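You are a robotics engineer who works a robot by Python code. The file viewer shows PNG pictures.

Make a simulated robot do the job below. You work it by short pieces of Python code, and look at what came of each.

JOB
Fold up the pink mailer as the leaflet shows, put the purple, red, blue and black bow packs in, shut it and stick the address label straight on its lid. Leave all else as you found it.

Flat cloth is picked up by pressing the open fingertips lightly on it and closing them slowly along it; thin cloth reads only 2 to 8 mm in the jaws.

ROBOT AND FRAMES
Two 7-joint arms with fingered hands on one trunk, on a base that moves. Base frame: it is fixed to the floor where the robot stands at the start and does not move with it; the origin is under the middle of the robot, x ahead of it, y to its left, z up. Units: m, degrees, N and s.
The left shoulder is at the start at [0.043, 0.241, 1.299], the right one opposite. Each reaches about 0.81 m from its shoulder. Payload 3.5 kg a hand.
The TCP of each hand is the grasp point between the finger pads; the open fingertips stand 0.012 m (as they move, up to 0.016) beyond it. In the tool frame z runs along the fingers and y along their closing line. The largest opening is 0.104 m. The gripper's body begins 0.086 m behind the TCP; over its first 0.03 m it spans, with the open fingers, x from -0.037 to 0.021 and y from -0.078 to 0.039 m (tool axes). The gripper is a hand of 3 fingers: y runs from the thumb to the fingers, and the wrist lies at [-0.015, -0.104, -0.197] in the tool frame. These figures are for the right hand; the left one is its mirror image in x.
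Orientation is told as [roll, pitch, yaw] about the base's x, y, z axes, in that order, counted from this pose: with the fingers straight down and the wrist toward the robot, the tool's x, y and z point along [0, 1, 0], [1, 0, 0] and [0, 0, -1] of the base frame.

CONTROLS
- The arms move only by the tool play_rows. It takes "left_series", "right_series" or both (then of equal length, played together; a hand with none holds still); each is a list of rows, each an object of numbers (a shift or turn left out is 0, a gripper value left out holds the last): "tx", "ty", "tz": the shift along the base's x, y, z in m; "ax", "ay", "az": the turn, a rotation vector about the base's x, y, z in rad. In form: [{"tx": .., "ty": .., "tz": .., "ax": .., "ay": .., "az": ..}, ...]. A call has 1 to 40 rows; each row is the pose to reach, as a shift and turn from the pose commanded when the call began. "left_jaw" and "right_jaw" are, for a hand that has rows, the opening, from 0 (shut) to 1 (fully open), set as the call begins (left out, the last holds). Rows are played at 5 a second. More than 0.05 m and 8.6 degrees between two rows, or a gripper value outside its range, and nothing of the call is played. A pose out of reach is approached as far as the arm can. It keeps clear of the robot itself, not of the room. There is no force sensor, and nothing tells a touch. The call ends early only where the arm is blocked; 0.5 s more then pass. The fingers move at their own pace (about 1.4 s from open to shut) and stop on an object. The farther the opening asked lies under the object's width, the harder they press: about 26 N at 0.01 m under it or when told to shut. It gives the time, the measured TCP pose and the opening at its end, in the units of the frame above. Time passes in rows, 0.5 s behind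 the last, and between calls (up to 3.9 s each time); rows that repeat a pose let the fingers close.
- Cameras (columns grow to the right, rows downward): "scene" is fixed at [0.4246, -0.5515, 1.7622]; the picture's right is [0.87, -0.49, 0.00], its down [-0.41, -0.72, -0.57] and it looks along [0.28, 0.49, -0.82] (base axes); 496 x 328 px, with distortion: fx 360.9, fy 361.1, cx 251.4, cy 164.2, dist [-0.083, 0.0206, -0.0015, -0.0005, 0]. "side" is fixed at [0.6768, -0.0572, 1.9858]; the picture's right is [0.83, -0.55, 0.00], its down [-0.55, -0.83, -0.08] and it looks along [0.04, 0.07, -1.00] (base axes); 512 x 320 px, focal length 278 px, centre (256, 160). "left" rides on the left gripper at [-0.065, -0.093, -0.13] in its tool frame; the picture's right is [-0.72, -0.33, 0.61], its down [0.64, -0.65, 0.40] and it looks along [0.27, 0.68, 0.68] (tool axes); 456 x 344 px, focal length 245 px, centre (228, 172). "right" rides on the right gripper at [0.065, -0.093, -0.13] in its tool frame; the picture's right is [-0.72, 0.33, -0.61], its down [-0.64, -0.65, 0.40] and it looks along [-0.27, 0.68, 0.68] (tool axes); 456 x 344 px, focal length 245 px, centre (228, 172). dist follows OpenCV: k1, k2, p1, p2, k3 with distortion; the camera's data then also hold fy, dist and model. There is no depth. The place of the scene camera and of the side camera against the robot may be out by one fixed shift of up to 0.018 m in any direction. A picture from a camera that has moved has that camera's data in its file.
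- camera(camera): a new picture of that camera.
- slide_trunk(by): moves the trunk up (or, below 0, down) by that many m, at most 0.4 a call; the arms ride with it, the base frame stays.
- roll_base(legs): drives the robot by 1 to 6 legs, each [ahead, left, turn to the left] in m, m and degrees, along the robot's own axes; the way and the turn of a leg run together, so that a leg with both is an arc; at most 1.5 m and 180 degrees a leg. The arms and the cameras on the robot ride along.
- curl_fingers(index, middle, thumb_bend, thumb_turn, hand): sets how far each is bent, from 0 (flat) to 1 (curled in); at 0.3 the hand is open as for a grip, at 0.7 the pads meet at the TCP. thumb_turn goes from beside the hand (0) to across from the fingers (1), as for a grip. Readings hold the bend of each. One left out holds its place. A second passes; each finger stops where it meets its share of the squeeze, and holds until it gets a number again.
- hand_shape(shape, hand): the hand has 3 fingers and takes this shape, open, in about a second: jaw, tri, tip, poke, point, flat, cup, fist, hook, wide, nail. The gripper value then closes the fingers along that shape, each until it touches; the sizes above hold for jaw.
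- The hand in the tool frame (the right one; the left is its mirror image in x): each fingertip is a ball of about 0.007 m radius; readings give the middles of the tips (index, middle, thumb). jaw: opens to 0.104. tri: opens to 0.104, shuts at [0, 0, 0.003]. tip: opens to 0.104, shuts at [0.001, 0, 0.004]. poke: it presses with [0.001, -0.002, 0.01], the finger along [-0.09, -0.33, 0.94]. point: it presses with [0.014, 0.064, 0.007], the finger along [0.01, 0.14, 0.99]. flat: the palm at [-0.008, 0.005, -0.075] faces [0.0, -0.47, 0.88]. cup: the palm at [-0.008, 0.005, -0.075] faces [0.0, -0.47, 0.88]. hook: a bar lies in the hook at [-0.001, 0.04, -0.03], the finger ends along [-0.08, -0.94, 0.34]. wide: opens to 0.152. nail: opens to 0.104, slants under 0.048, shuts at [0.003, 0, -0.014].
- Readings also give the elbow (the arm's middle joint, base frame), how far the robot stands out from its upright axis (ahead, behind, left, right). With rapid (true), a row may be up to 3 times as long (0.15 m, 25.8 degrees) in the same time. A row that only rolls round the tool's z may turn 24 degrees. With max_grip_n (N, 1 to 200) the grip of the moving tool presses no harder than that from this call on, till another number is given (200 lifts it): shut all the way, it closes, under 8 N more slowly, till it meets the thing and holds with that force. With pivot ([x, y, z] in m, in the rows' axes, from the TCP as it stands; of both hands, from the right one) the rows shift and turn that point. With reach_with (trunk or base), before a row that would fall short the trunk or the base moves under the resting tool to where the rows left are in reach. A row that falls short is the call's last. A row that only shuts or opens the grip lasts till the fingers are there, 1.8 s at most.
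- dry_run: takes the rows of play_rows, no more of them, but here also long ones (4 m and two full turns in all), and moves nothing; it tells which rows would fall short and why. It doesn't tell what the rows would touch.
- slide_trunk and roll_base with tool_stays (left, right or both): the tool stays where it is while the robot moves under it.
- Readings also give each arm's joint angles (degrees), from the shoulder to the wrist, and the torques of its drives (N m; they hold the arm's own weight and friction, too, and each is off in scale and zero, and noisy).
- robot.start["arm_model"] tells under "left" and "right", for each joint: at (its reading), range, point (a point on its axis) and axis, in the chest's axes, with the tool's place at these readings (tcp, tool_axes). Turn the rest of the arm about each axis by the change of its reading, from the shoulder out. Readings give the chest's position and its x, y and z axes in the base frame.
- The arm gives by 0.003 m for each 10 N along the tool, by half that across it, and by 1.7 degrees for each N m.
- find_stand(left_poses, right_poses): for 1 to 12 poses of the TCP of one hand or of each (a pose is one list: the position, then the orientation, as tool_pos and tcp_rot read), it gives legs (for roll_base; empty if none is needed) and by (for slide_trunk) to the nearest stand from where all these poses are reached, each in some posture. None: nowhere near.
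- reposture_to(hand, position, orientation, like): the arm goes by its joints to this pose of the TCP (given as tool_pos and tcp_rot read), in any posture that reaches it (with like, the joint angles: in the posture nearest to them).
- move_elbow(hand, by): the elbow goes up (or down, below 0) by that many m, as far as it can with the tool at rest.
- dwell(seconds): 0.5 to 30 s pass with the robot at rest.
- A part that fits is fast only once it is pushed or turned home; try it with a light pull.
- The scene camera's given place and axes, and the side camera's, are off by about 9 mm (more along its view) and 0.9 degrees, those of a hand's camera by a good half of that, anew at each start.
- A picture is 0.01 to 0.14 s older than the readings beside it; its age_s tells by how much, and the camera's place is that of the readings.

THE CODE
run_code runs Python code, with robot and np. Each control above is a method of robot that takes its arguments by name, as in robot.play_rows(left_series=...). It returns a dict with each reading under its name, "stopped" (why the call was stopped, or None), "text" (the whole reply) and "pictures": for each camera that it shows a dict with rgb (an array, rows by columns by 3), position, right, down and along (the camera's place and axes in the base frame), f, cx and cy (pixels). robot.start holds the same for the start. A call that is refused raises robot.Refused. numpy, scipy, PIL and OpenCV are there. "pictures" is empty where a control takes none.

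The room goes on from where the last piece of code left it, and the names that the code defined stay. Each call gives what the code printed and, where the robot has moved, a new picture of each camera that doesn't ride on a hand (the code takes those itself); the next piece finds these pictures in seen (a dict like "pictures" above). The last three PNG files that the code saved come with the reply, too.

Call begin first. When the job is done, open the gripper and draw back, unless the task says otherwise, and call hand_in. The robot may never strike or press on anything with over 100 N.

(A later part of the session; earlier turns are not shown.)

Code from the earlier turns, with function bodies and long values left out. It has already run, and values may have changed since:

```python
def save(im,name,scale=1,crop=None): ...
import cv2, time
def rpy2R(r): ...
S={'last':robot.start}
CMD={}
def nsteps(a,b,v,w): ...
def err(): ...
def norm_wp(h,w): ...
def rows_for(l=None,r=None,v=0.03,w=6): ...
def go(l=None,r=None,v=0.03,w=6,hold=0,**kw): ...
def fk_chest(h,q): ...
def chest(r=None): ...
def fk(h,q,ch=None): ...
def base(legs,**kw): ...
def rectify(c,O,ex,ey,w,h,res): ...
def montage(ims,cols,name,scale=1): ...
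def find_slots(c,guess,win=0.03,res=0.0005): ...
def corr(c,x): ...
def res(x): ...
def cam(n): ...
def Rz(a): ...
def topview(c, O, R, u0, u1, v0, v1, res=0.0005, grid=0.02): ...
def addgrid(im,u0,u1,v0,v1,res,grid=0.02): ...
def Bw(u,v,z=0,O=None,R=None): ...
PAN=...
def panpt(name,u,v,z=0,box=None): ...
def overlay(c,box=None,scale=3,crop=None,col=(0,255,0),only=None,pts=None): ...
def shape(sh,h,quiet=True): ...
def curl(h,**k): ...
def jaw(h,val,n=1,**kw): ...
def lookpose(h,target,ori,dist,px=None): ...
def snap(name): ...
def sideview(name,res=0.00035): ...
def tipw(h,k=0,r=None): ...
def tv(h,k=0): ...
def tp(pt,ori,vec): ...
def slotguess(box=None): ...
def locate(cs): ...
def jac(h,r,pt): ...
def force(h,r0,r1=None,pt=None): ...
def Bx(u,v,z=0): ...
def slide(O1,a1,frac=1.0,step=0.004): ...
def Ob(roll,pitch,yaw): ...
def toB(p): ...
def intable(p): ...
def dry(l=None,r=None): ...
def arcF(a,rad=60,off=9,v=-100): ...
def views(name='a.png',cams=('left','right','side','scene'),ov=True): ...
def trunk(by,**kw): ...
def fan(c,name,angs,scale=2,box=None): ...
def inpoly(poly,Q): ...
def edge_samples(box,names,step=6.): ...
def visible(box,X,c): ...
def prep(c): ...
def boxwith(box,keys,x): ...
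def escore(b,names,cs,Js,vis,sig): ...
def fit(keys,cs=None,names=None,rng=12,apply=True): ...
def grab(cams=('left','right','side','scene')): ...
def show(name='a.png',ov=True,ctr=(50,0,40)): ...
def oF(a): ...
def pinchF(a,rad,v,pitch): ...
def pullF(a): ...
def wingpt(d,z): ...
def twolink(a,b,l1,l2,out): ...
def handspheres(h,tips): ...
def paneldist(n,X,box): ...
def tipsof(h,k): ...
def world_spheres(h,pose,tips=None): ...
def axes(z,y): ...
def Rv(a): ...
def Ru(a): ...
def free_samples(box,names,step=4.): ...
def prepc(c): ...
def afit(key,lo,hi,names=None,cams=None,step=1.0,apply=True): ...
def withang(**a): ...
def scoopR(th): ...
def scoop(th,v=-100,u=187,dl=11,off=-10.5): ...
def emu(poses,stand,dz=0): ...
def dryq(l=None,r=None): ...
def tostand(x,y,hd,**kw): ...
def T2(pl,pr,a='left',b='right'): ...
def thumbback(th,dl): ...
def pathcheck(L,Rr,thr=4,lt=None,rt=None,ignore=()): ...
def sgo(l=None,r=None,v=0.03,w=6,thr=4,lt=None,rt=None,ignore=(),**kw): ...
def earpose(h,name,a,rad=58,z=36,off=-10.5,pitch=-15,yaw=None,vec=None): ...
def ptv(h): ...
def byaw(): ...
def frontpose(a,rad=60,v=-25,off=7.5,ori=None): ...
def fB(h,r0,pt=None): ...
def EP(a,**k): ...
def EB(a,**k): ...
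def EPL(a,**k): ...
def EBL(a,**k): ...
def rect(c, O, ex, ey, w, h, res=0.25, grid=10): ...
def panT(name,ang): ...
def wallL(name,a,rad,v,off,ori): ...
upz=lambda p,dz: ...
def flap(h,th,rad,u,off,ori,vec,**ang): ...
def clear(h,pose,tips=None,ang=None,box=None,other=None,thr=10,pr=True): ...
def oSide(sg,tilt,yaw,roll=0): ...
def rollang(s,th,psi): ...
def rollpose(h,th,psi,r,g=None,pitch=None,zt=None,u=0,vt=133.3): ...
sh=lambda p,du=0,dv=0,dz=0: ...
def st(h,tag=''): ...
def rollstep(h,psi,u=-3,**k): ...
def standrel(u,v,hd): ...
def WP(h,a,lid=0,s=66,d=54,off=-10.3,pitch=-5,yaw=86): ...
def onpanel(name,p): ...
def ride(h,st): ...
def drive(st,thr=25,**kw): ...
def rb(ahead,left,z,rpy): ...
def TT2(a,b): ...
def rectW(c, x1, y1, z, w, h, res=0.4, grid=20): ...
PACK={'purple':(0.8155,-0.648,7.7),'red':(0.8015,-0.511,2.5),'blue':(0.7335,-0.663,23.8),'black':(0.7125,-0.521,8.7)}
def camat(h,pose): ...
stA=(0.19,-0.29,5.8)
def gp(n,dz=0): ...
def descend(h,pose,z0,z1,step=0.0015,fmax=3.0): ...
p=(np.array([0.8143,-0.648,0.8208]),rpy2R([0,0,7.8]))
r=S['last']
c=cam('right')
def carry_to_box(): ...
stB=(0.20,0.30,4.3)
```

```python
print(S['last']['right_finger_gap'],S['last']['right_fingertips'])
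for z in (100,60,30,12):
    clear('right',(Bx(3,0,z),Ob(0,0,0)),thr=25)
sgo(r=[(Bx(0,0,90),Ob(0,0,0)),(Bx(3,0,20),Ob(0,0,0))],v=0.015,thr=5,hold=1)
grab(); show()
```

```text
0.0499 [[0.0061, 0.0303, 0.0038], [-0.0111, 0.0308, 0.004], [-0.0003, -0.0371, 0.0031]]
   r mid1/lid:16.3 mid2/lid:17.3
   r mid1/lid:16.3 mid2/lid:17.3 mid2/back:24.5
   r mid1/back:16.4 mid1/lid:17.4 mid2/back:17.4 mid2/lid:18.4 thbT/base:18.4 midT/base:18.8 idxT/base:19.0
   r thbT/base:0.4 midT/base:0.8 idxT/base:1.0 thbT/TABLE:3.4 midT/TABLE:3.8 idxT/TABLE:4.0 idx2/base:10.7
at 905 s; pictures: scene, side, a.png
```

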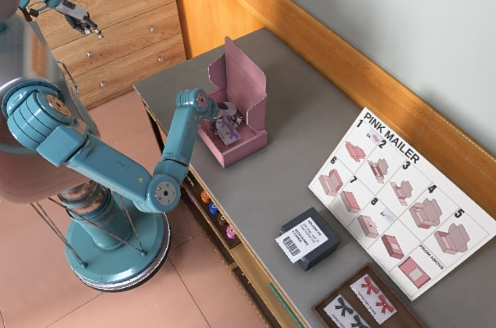

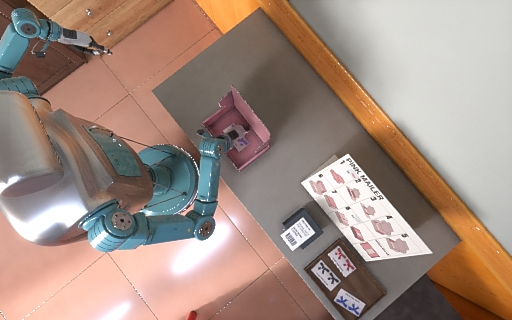

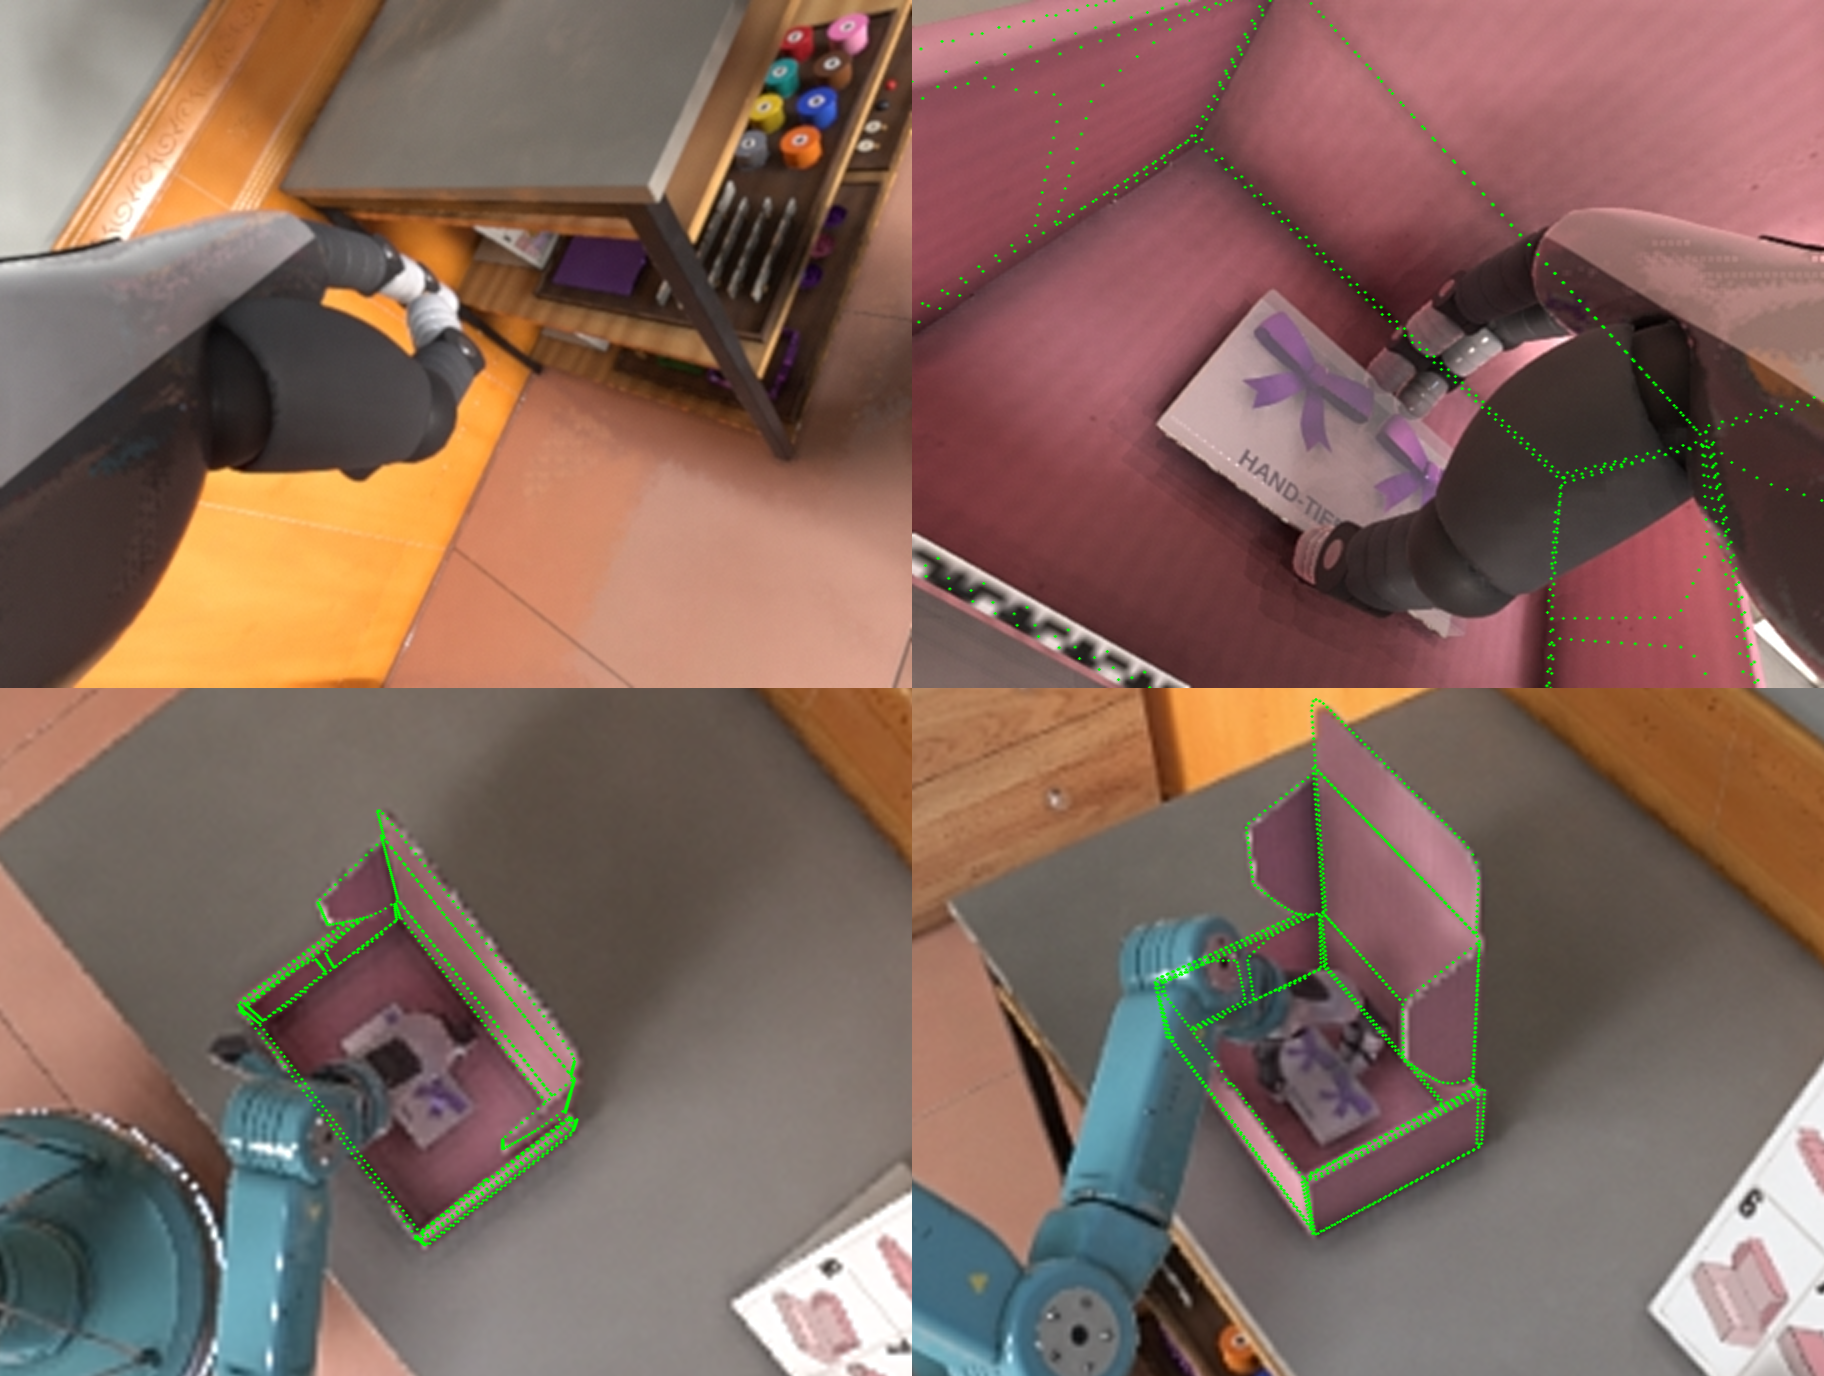

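```python
go(r=[(Bx(0,0,12.0),Ob(0,0,0))],v=0.004,hold=1,quiet=True)
print(toB(S['last']['right_tool_pos']))
jaw('right',0.63,3)
print(S['last']['right_finger_gap'],S['last']['right_fingertips'])
clear('right',CMD['right'],thr=25)
go(r=[(Bx(0,0,30),Ob(0,0,0))],v=0.006,quiet=True)
sgo(r=[(Bx(-10,0,100),Ob(0,0,0)),(Bx(-25,0,150),Ob(0,0,0))],v=0.02,thr=3,hold=1)
grab(); show()
```

```text
[ 0.5983 -0.045  12.9   ]
right jaw 0.63 [0.45, 0.45, 0.45, 0.99] [[0.0063, 0.0387, 0.0038], [-0.0113, 0.0391, 0.0036], [-0.0005, -0.0409, 0.0021]] 0.0651 None
0.0651 [[0.0063, 0.0387, 0.0038], [-0.0113, 0.0391, 0.0036], [-0.0005, -0.0409, 0.0021]]
   r idxT/base:1.0 midT/base:1.2 thbT/base:1.4 idxT/TABLE:4.0 midT/TABLE:4.2 thbT/TABLE:4.4 idx2/base:10.9
at 911 s; pictures: scene, side, a.png
```

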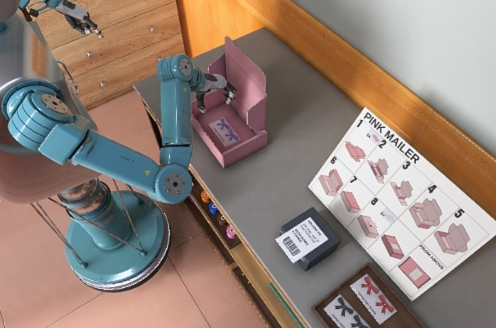

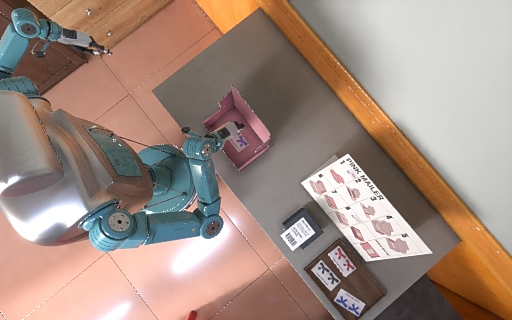

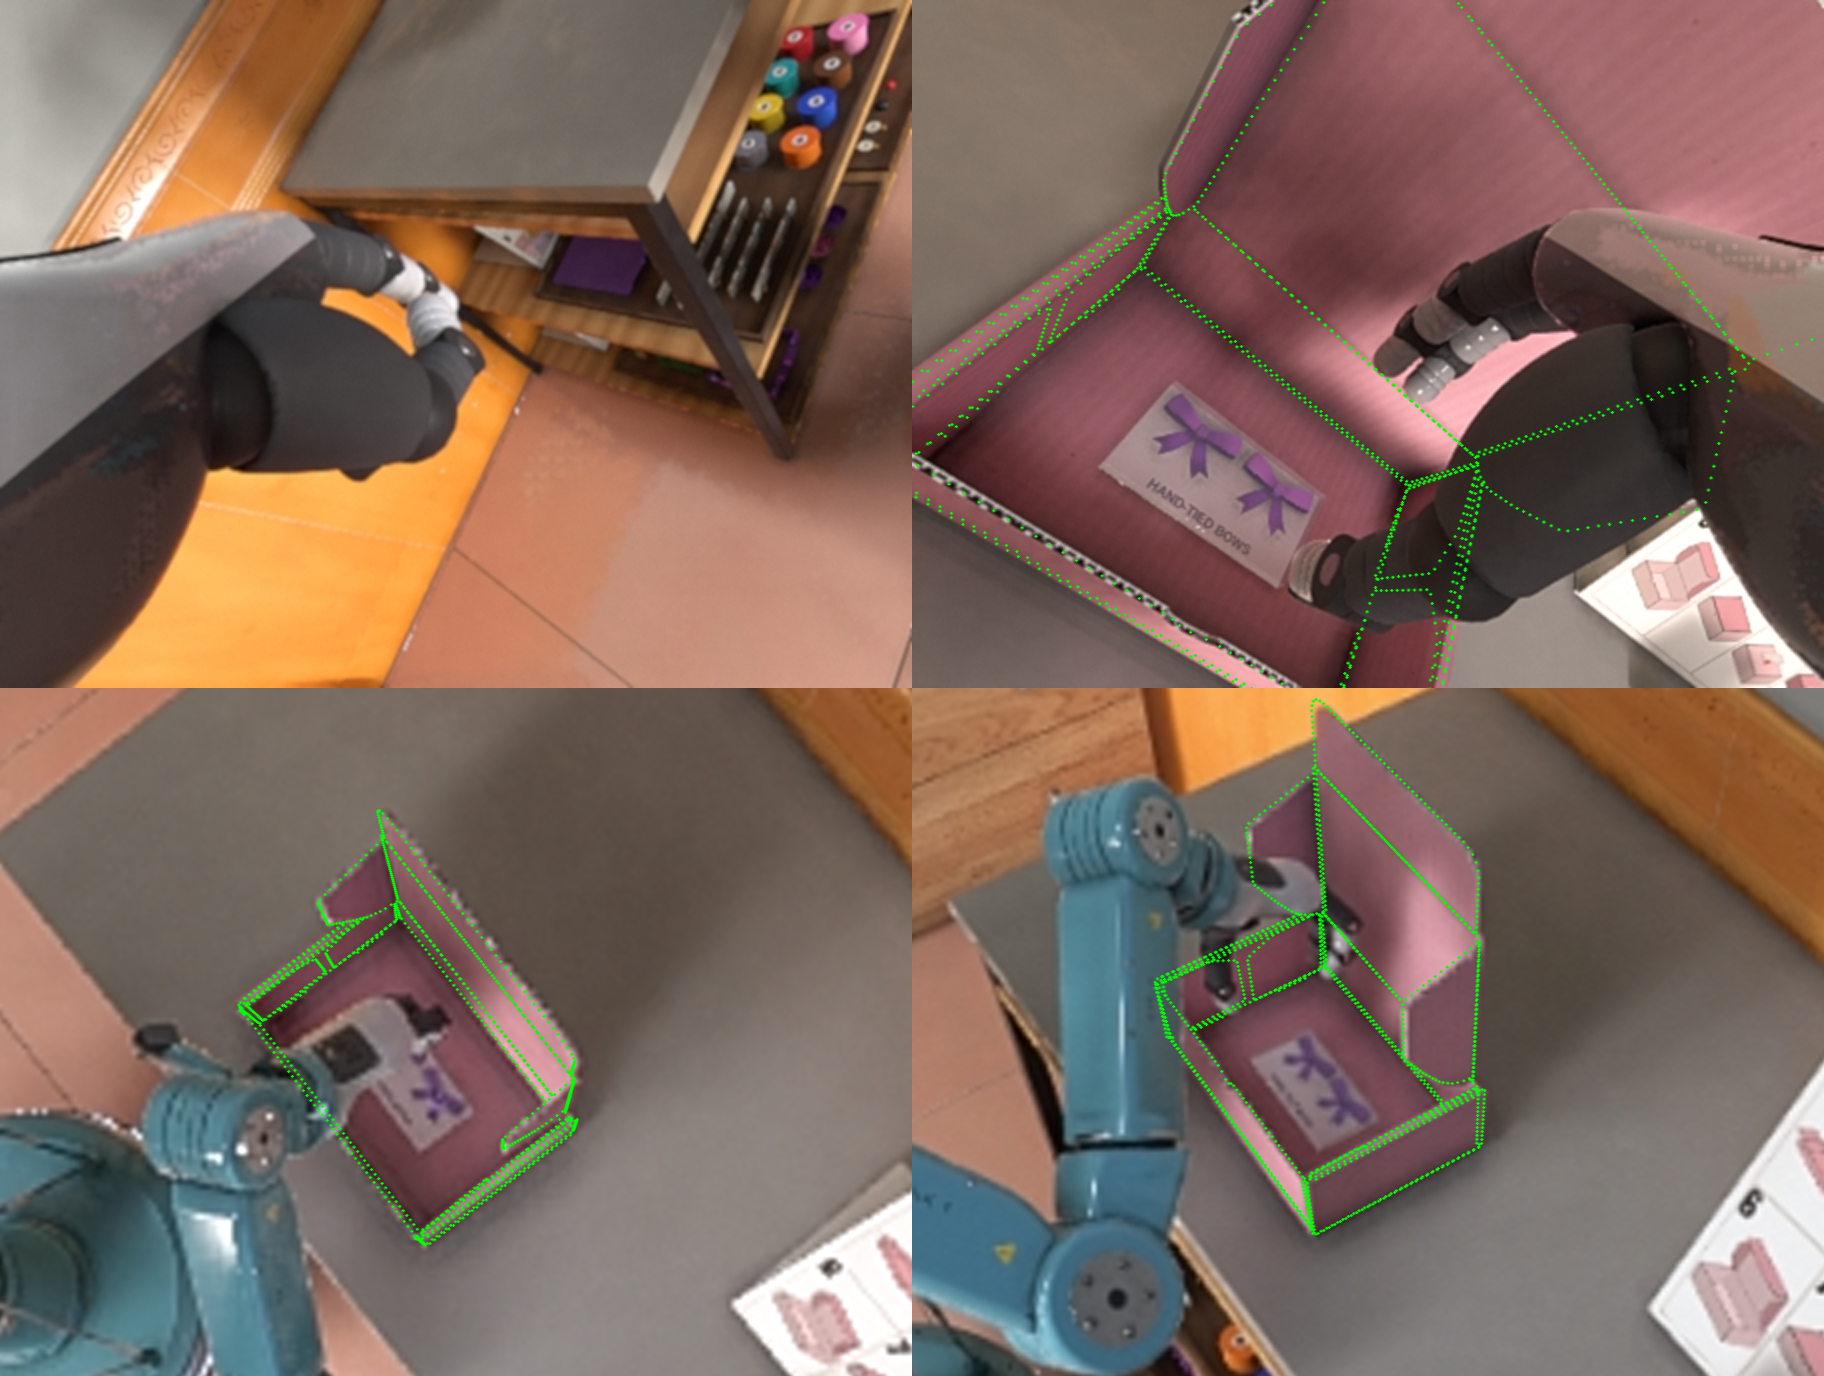

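```python
def to_tray():
    sgo(r=[rb(0.44,-0.22,0.965,[0,0,0])],v=0.03,thr=8)
    drive(stA,thr=15)
to_tray()
print(S['last']['robot x, y, heading'])
sgo(r=[gp('red',0.12),gp('red',0.06)],v=0.03,thr=8,hold=1)
grab(); 
c=S['c']['right']
im=rectW(c,0.87,-0.42,0.811,180,200,0.25,10)
montage([cv2.resize(c['rgb'],None,fx=2,fy=2),im],2,'a.png')
```

```text
t=915.7 stopped=None
 left: [0.4139 0.1505 0.9314] [0.1, -0.2, -24.3] gap 0.0961 q [-36.7, 38.7, 55.3, 133.2, 82.0, -79.6, -30.5]
 right: [ 0.6493 -0.4663  0.9638] [0.0, 0.2, 5.6] gap 0.0651 q [36.0, 40.9, -28.8, 134.7, 31.0, -102.6, 47.6]
[0.1893, -0.2954, 5.7] [0.2323, -0.2896, 1.2115]
[0.1893, -0.2954, 5.7]
at 918 s; pictures: scene, side, a.png
```

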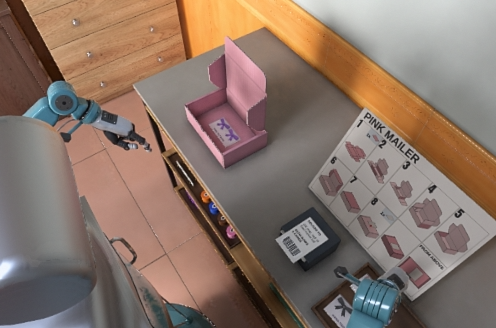

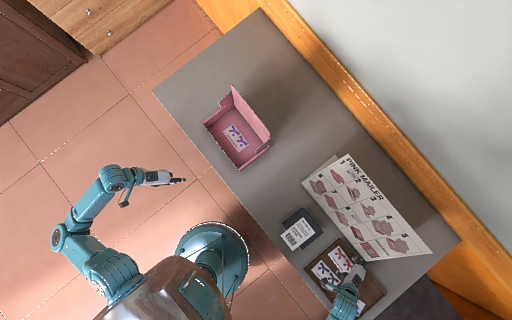

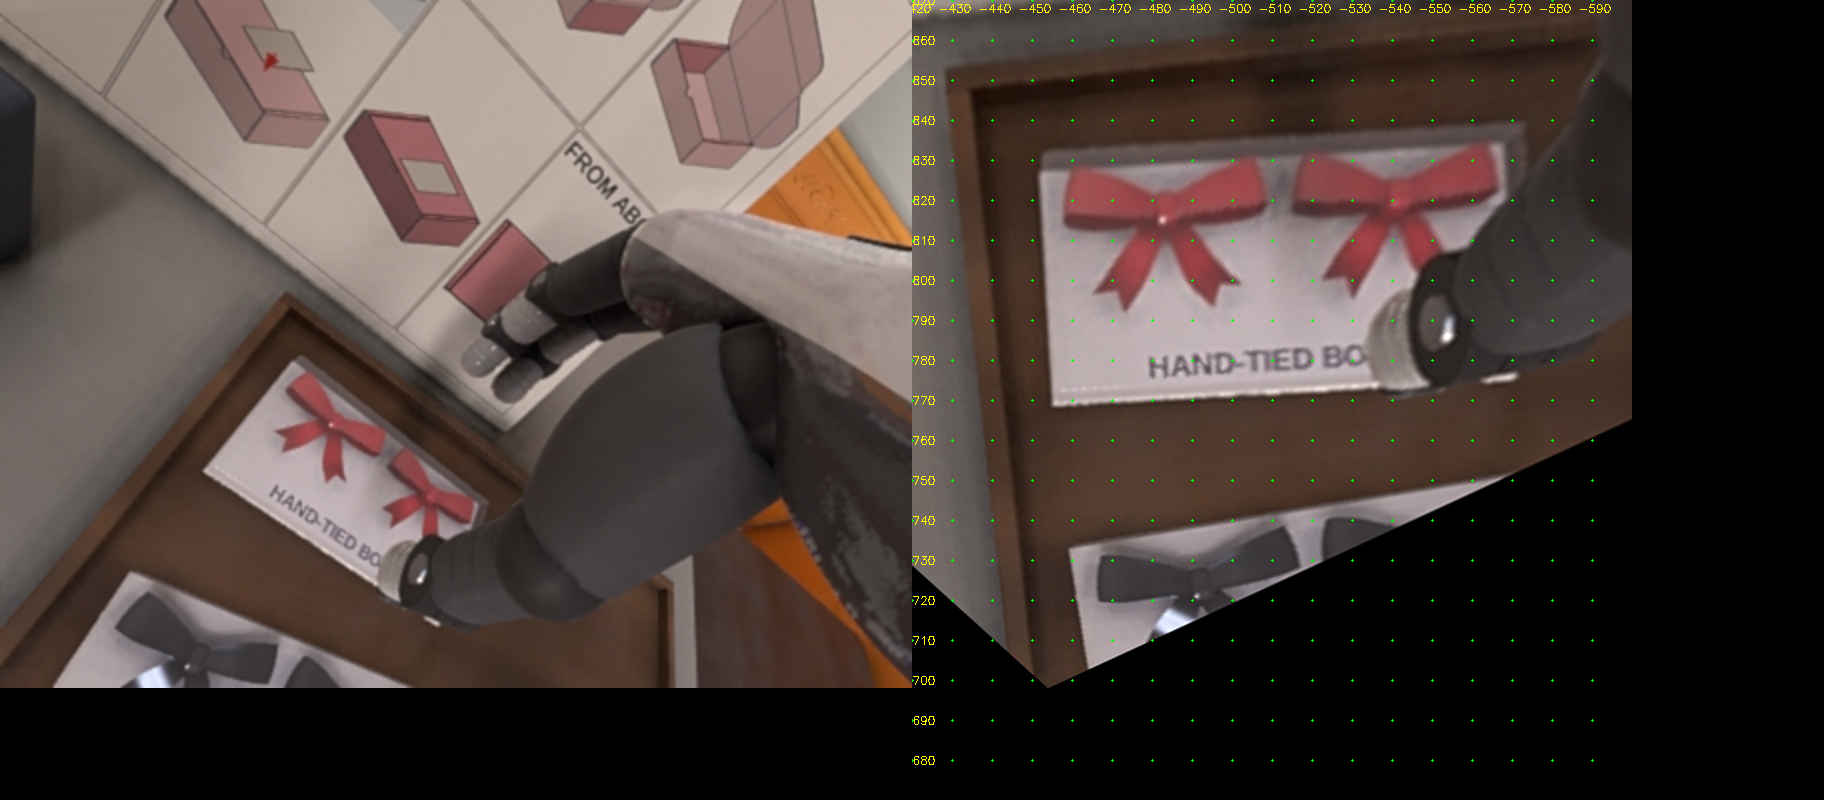

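```python
im=rectW(c,0.885,-0.42,0.8095,180,130,0.15,10)
im=np.clip((im.astype(float)/255)**0.6*255*1.2,0,255).astype(np.uint8)
save(im,'a.png')
print(c['position'])
for k in ('TRAY','tray'):
    print(k, globals().get(k))
```

```text
[ 0.7066 -0.4464  1.0035]
TRAY None
tray None
at 918 s; pictures: a.png
```

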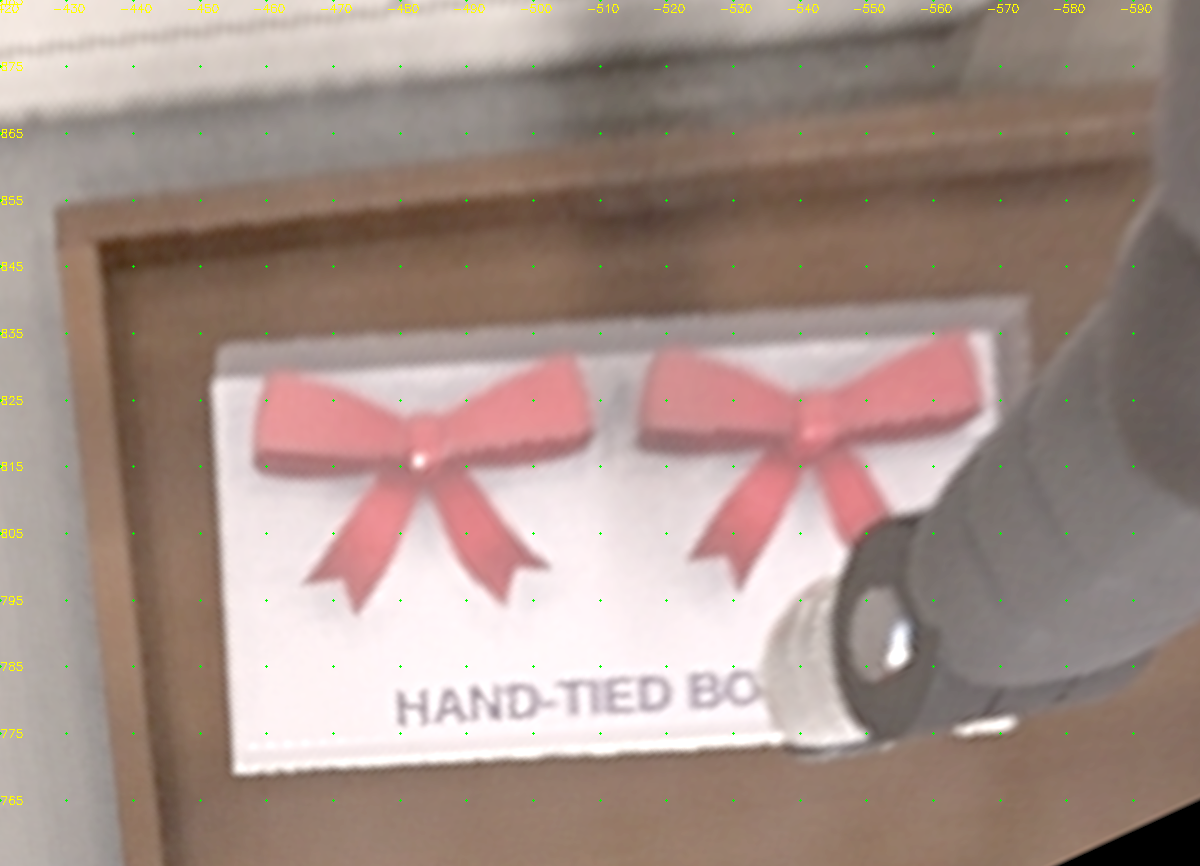

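```python
PACK['red']=(0.8016,-0.5114,3.4)
p=gp('red')
go(r=[gp('red',0.02)],v=0.015,quiet=True)
z=descend('right',p,0.824,0.8205)
print(z)
p=(np.r_[p[0][:2],0.8208],p[1])
go(r=[p],rj=0.0,max_grip_n=12,hold=5,quiet=True)
r=S['last'];print(r['right_finger_gap'],r['right_fingertips'],r['right_tool_pos'])
go(r=[upz(p,0.02) if False else (p[0]+[0,0,0.02],p[1]),(p[0]+[0,0,0.06],p[1])],v=0.008,hold=1,quiet=True)
r=S['last'];print(r['right_finger_gap'],r['right_fingertips'],r['right_tool_pos'])
grab(); montage([cv2.resize(S['c']['right']['rgb'],None,fx=2,fy=2)],1,'a.png')
```

```text
start [0.7993, -0.5111, 0.8253]
0.8225 [0.8004, -0.5113, 0.8238] [-1.1 -0.5  1.6]
0.821 [0.8001, -0.5118, 0.8217] [-0.7 -0.3  1.2]
0.8195 [0.8008, -0.5104, 0.8208] [-0.8 -0.5  1.4]
0.8195000000000001
0.0519 [[0.007, 0.0337, 0.0043], [-0.0111, 0.0337, 0.0041], [-0.0002, -0.0336, 0.0031]] [0.8004, -0.5105, 0.8213]
0.0508 [[0.0054, 0.0318, 0.0039], [-0.0111, 0.0337, 0.0041], [0.0, -0.0352, 0.0031]] [0.8012, -0.5108, 0.8818]
at 925 s; pictures: scene, side, a.png
```

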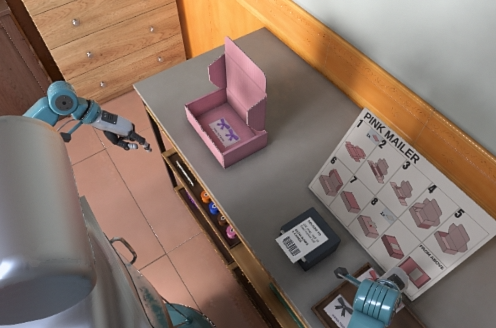

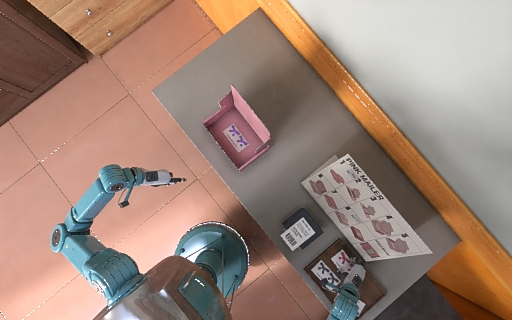

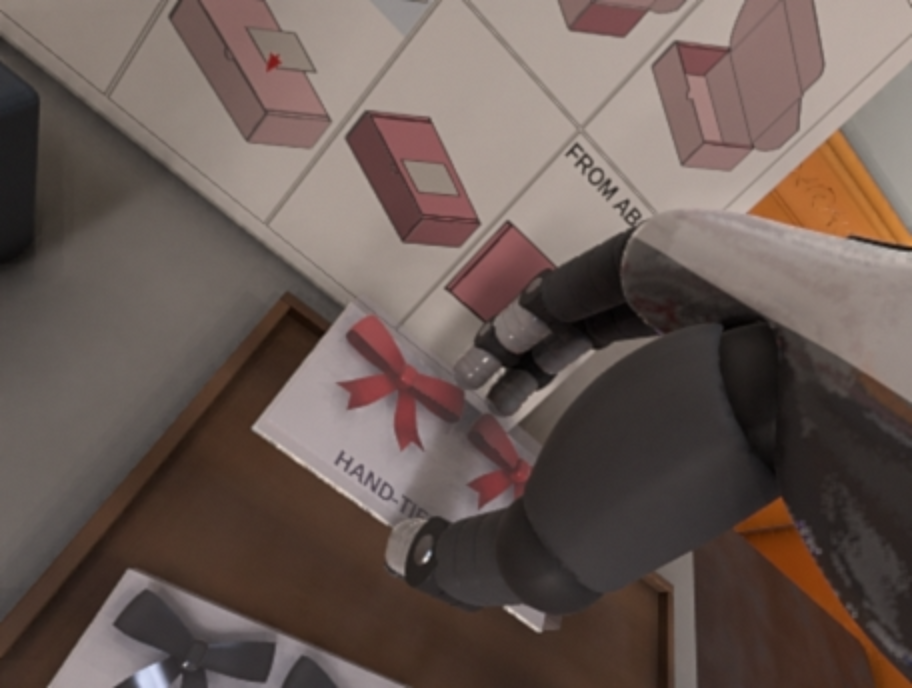

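```python
carry_to_box()
sgo(r=[(Bx(-25,0,150),Ob(0,0,0)),(Bx(-10,0,110),Ob(0,0,0)),(Bx(0,0,60),Ob(0,0,0))],v=0.02,thr=5,hold=1)
grab(); show()
print(S['last']['right_finger_gap'],S['last']['right_fingertips'],toB(S['last']['right_tool_pos']))
```

```text
t=930.8 stopped=None
 left: [0.4355 0.7432 0.932 ] [0.0, -0.2, -25.7] gap 0.0961 q [-36.7, 38.7, 55.3, 133.1, 81.9, -79.6, -30.5]
 right: [0.6522 0.1164 0.9659] [0.3, 0.1, 4.4] gap 0.0501 q [35.2, 41.7, -27.4, 135.2, 31.8, -102.2, 47.3]
[0.198, 0.306, 4.1] [0.2419, 0.3085, 1.2111]
0.0501 [[0.0054, 0.0318, 0.0039], [-0.0107, 0.0326, 0.0039], [0.001, -0.035, 0.0032]]
0.0504 [[0.0054, 0.0318, 0.0039], [-0.0107, 0.0326, 0.0039], [0.0002, -0.0351, 0.003]] [ 0.7977 -0.06   60.5   ]
at 933 s; pictures: scene, side, a.png
```

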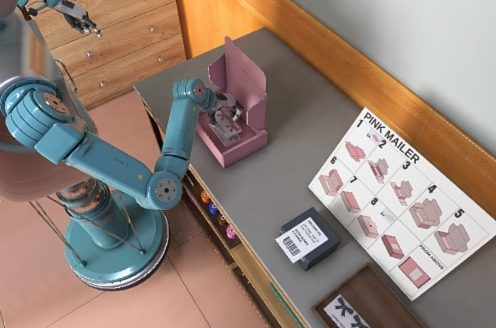

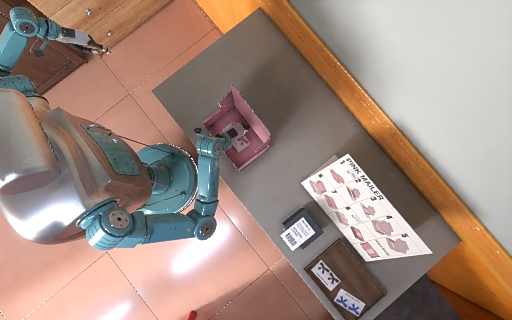

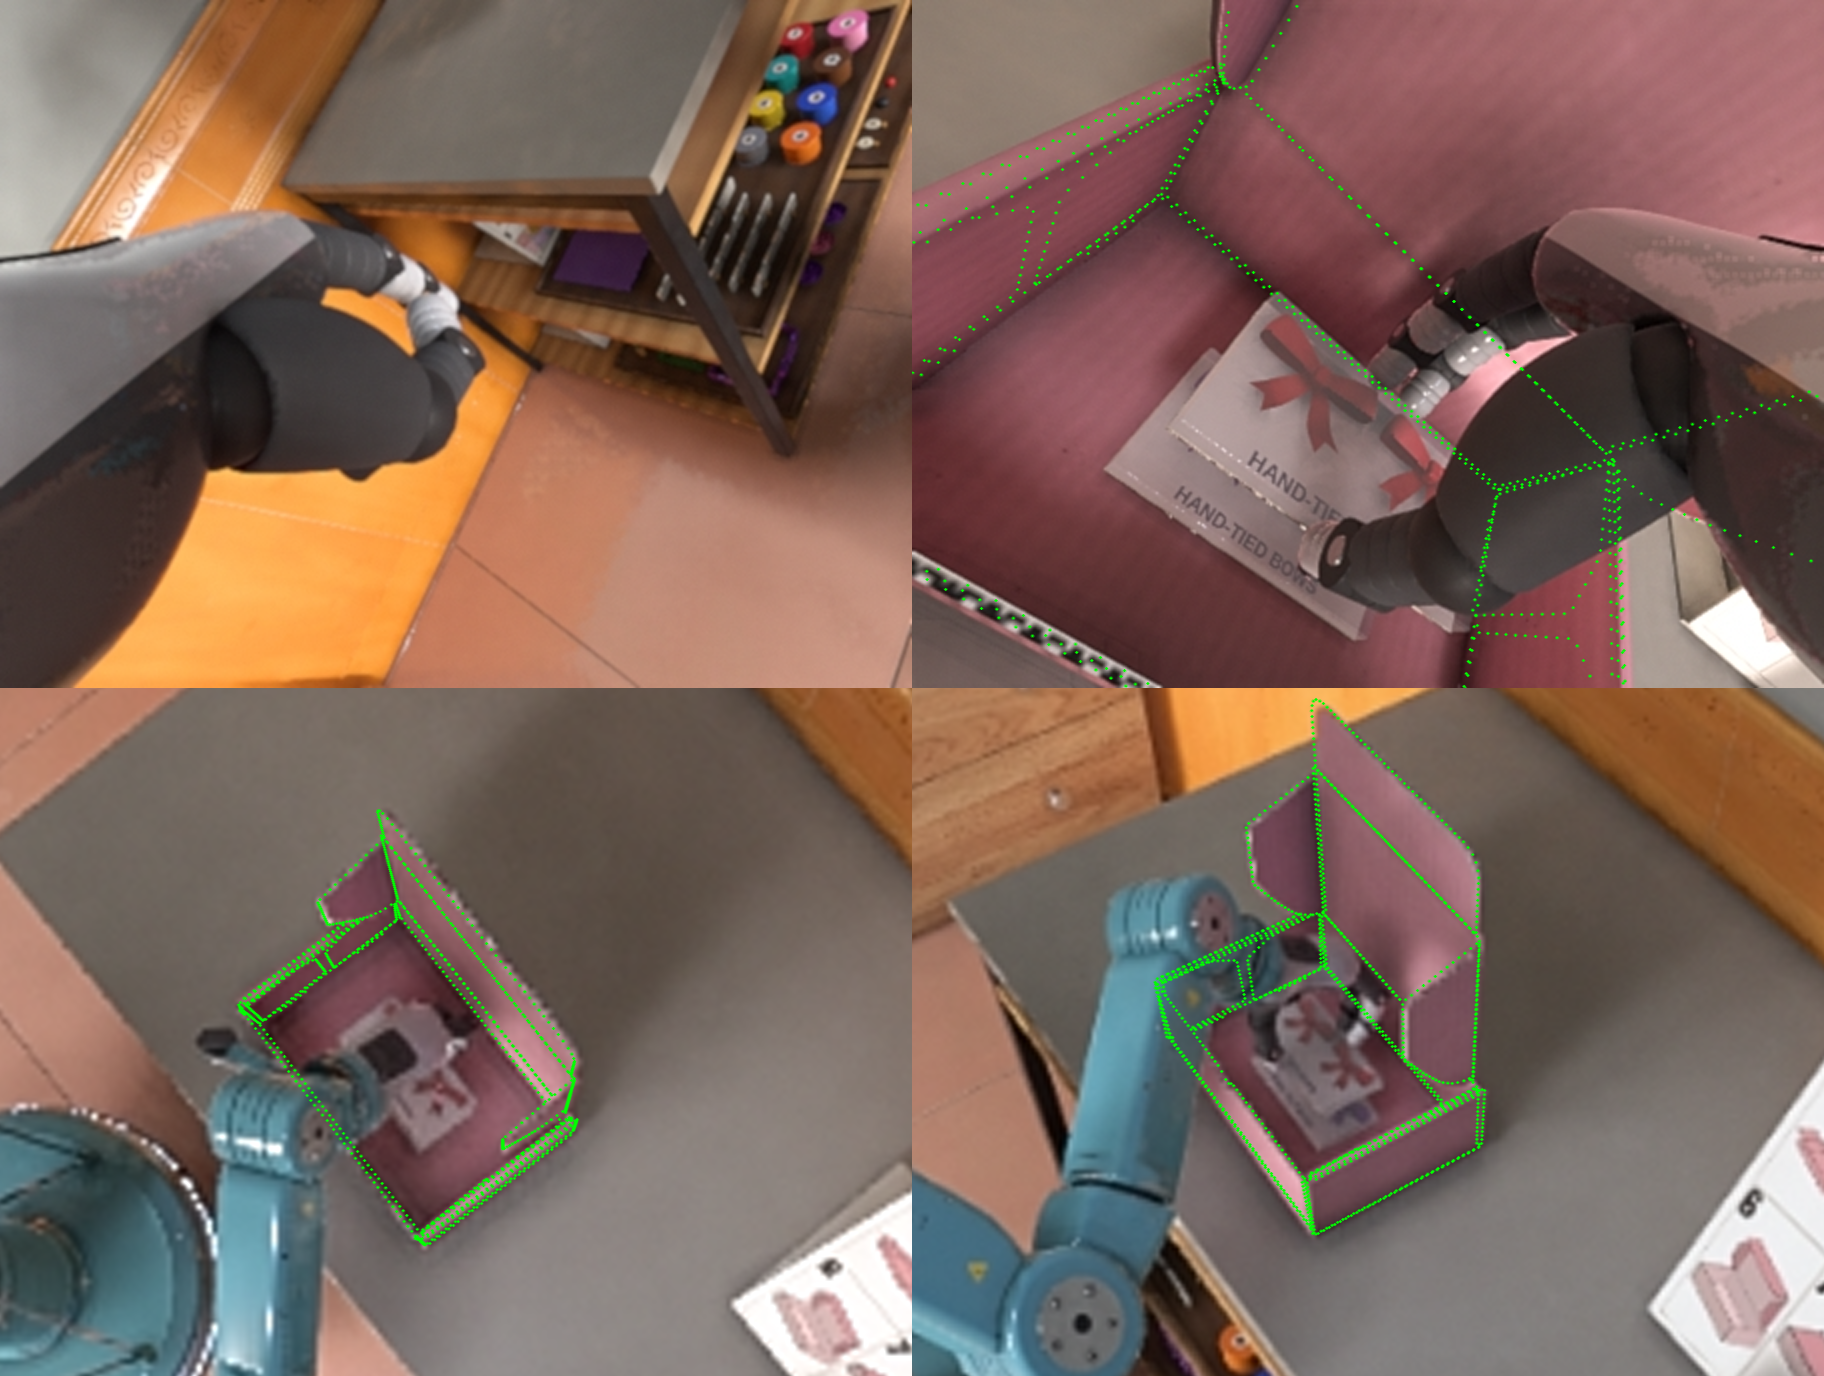

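```python
def place(zt,u=0,v=0,yaw=0):
    go(r=[(Bx(u,v,zt+10),Ob(0,0,yaw))],v=0.012,quiet=True)
    go(r=[(Bx(u,v,zt),Ob(0,0,yaw))],v=0.004,hold=1,quiet=True)
    print(toB(S['last']['right_tool_pos']))
    jaw('right',0.63,3)
    go(r=[(Bx(u,v,zt+18),Ob(0,0,yaw))],v=0.006,quiet=True)
    sgo(r=[(Bx(-10,0,100),Ob(0,0,0)),(Bx(-25,0,150),Ob(0,0,0))],v=0.02,thr=3,hold=1)
place(20.5,u=-1)
grab(); show('b.png')
to_tray()
sgo(r=[gp('blue',0.12),gp('blue',0.06)],v=0.03,thr=8,hold=1)
grab(); c=S['c']['right']
im=rectW(c,0.81,-0.57,0.811,190,170,0.2,10)
im=np.clip((im.astype(float)/255)**0.7*255*1.1,0,255).astype(np.uint8)
montage([cv2.resize(c['rgb'],None,fx=2,fy=2),im],2,'a.png')
```

```text
[ 0.8922 -1.471  21.9   ]
right jaw 0.63 [0.45, 0.45, 0.45, 0.99] [[0.0056, 0.0406, 0.0041], [-0.0102, 0.0399, 0.0038], [-0.0003, -0.041, 0.0035]] 0.065 None
t=944.9 stopped=None
 left: [0.416  0.1549 0.9316] [0.0, -0.1, -23.7] gap 0.0961 q [-36.7, 38.7, 55.3, 133.1, 81.9, -79.6, -30.5]
 right: [ 0.6563 -0.4631  0.9631] [0.0, -0.1, 6.2] gap 0.065 q [35.2, 41.3, -28.2, 135.1, 30.8, -102.2, 47.3]
[0.1953, -0.2893, 6.3] [0.2387, -0.287, 1.2114]
at 947 s; pictures: scene, side, b.png, a.png
```

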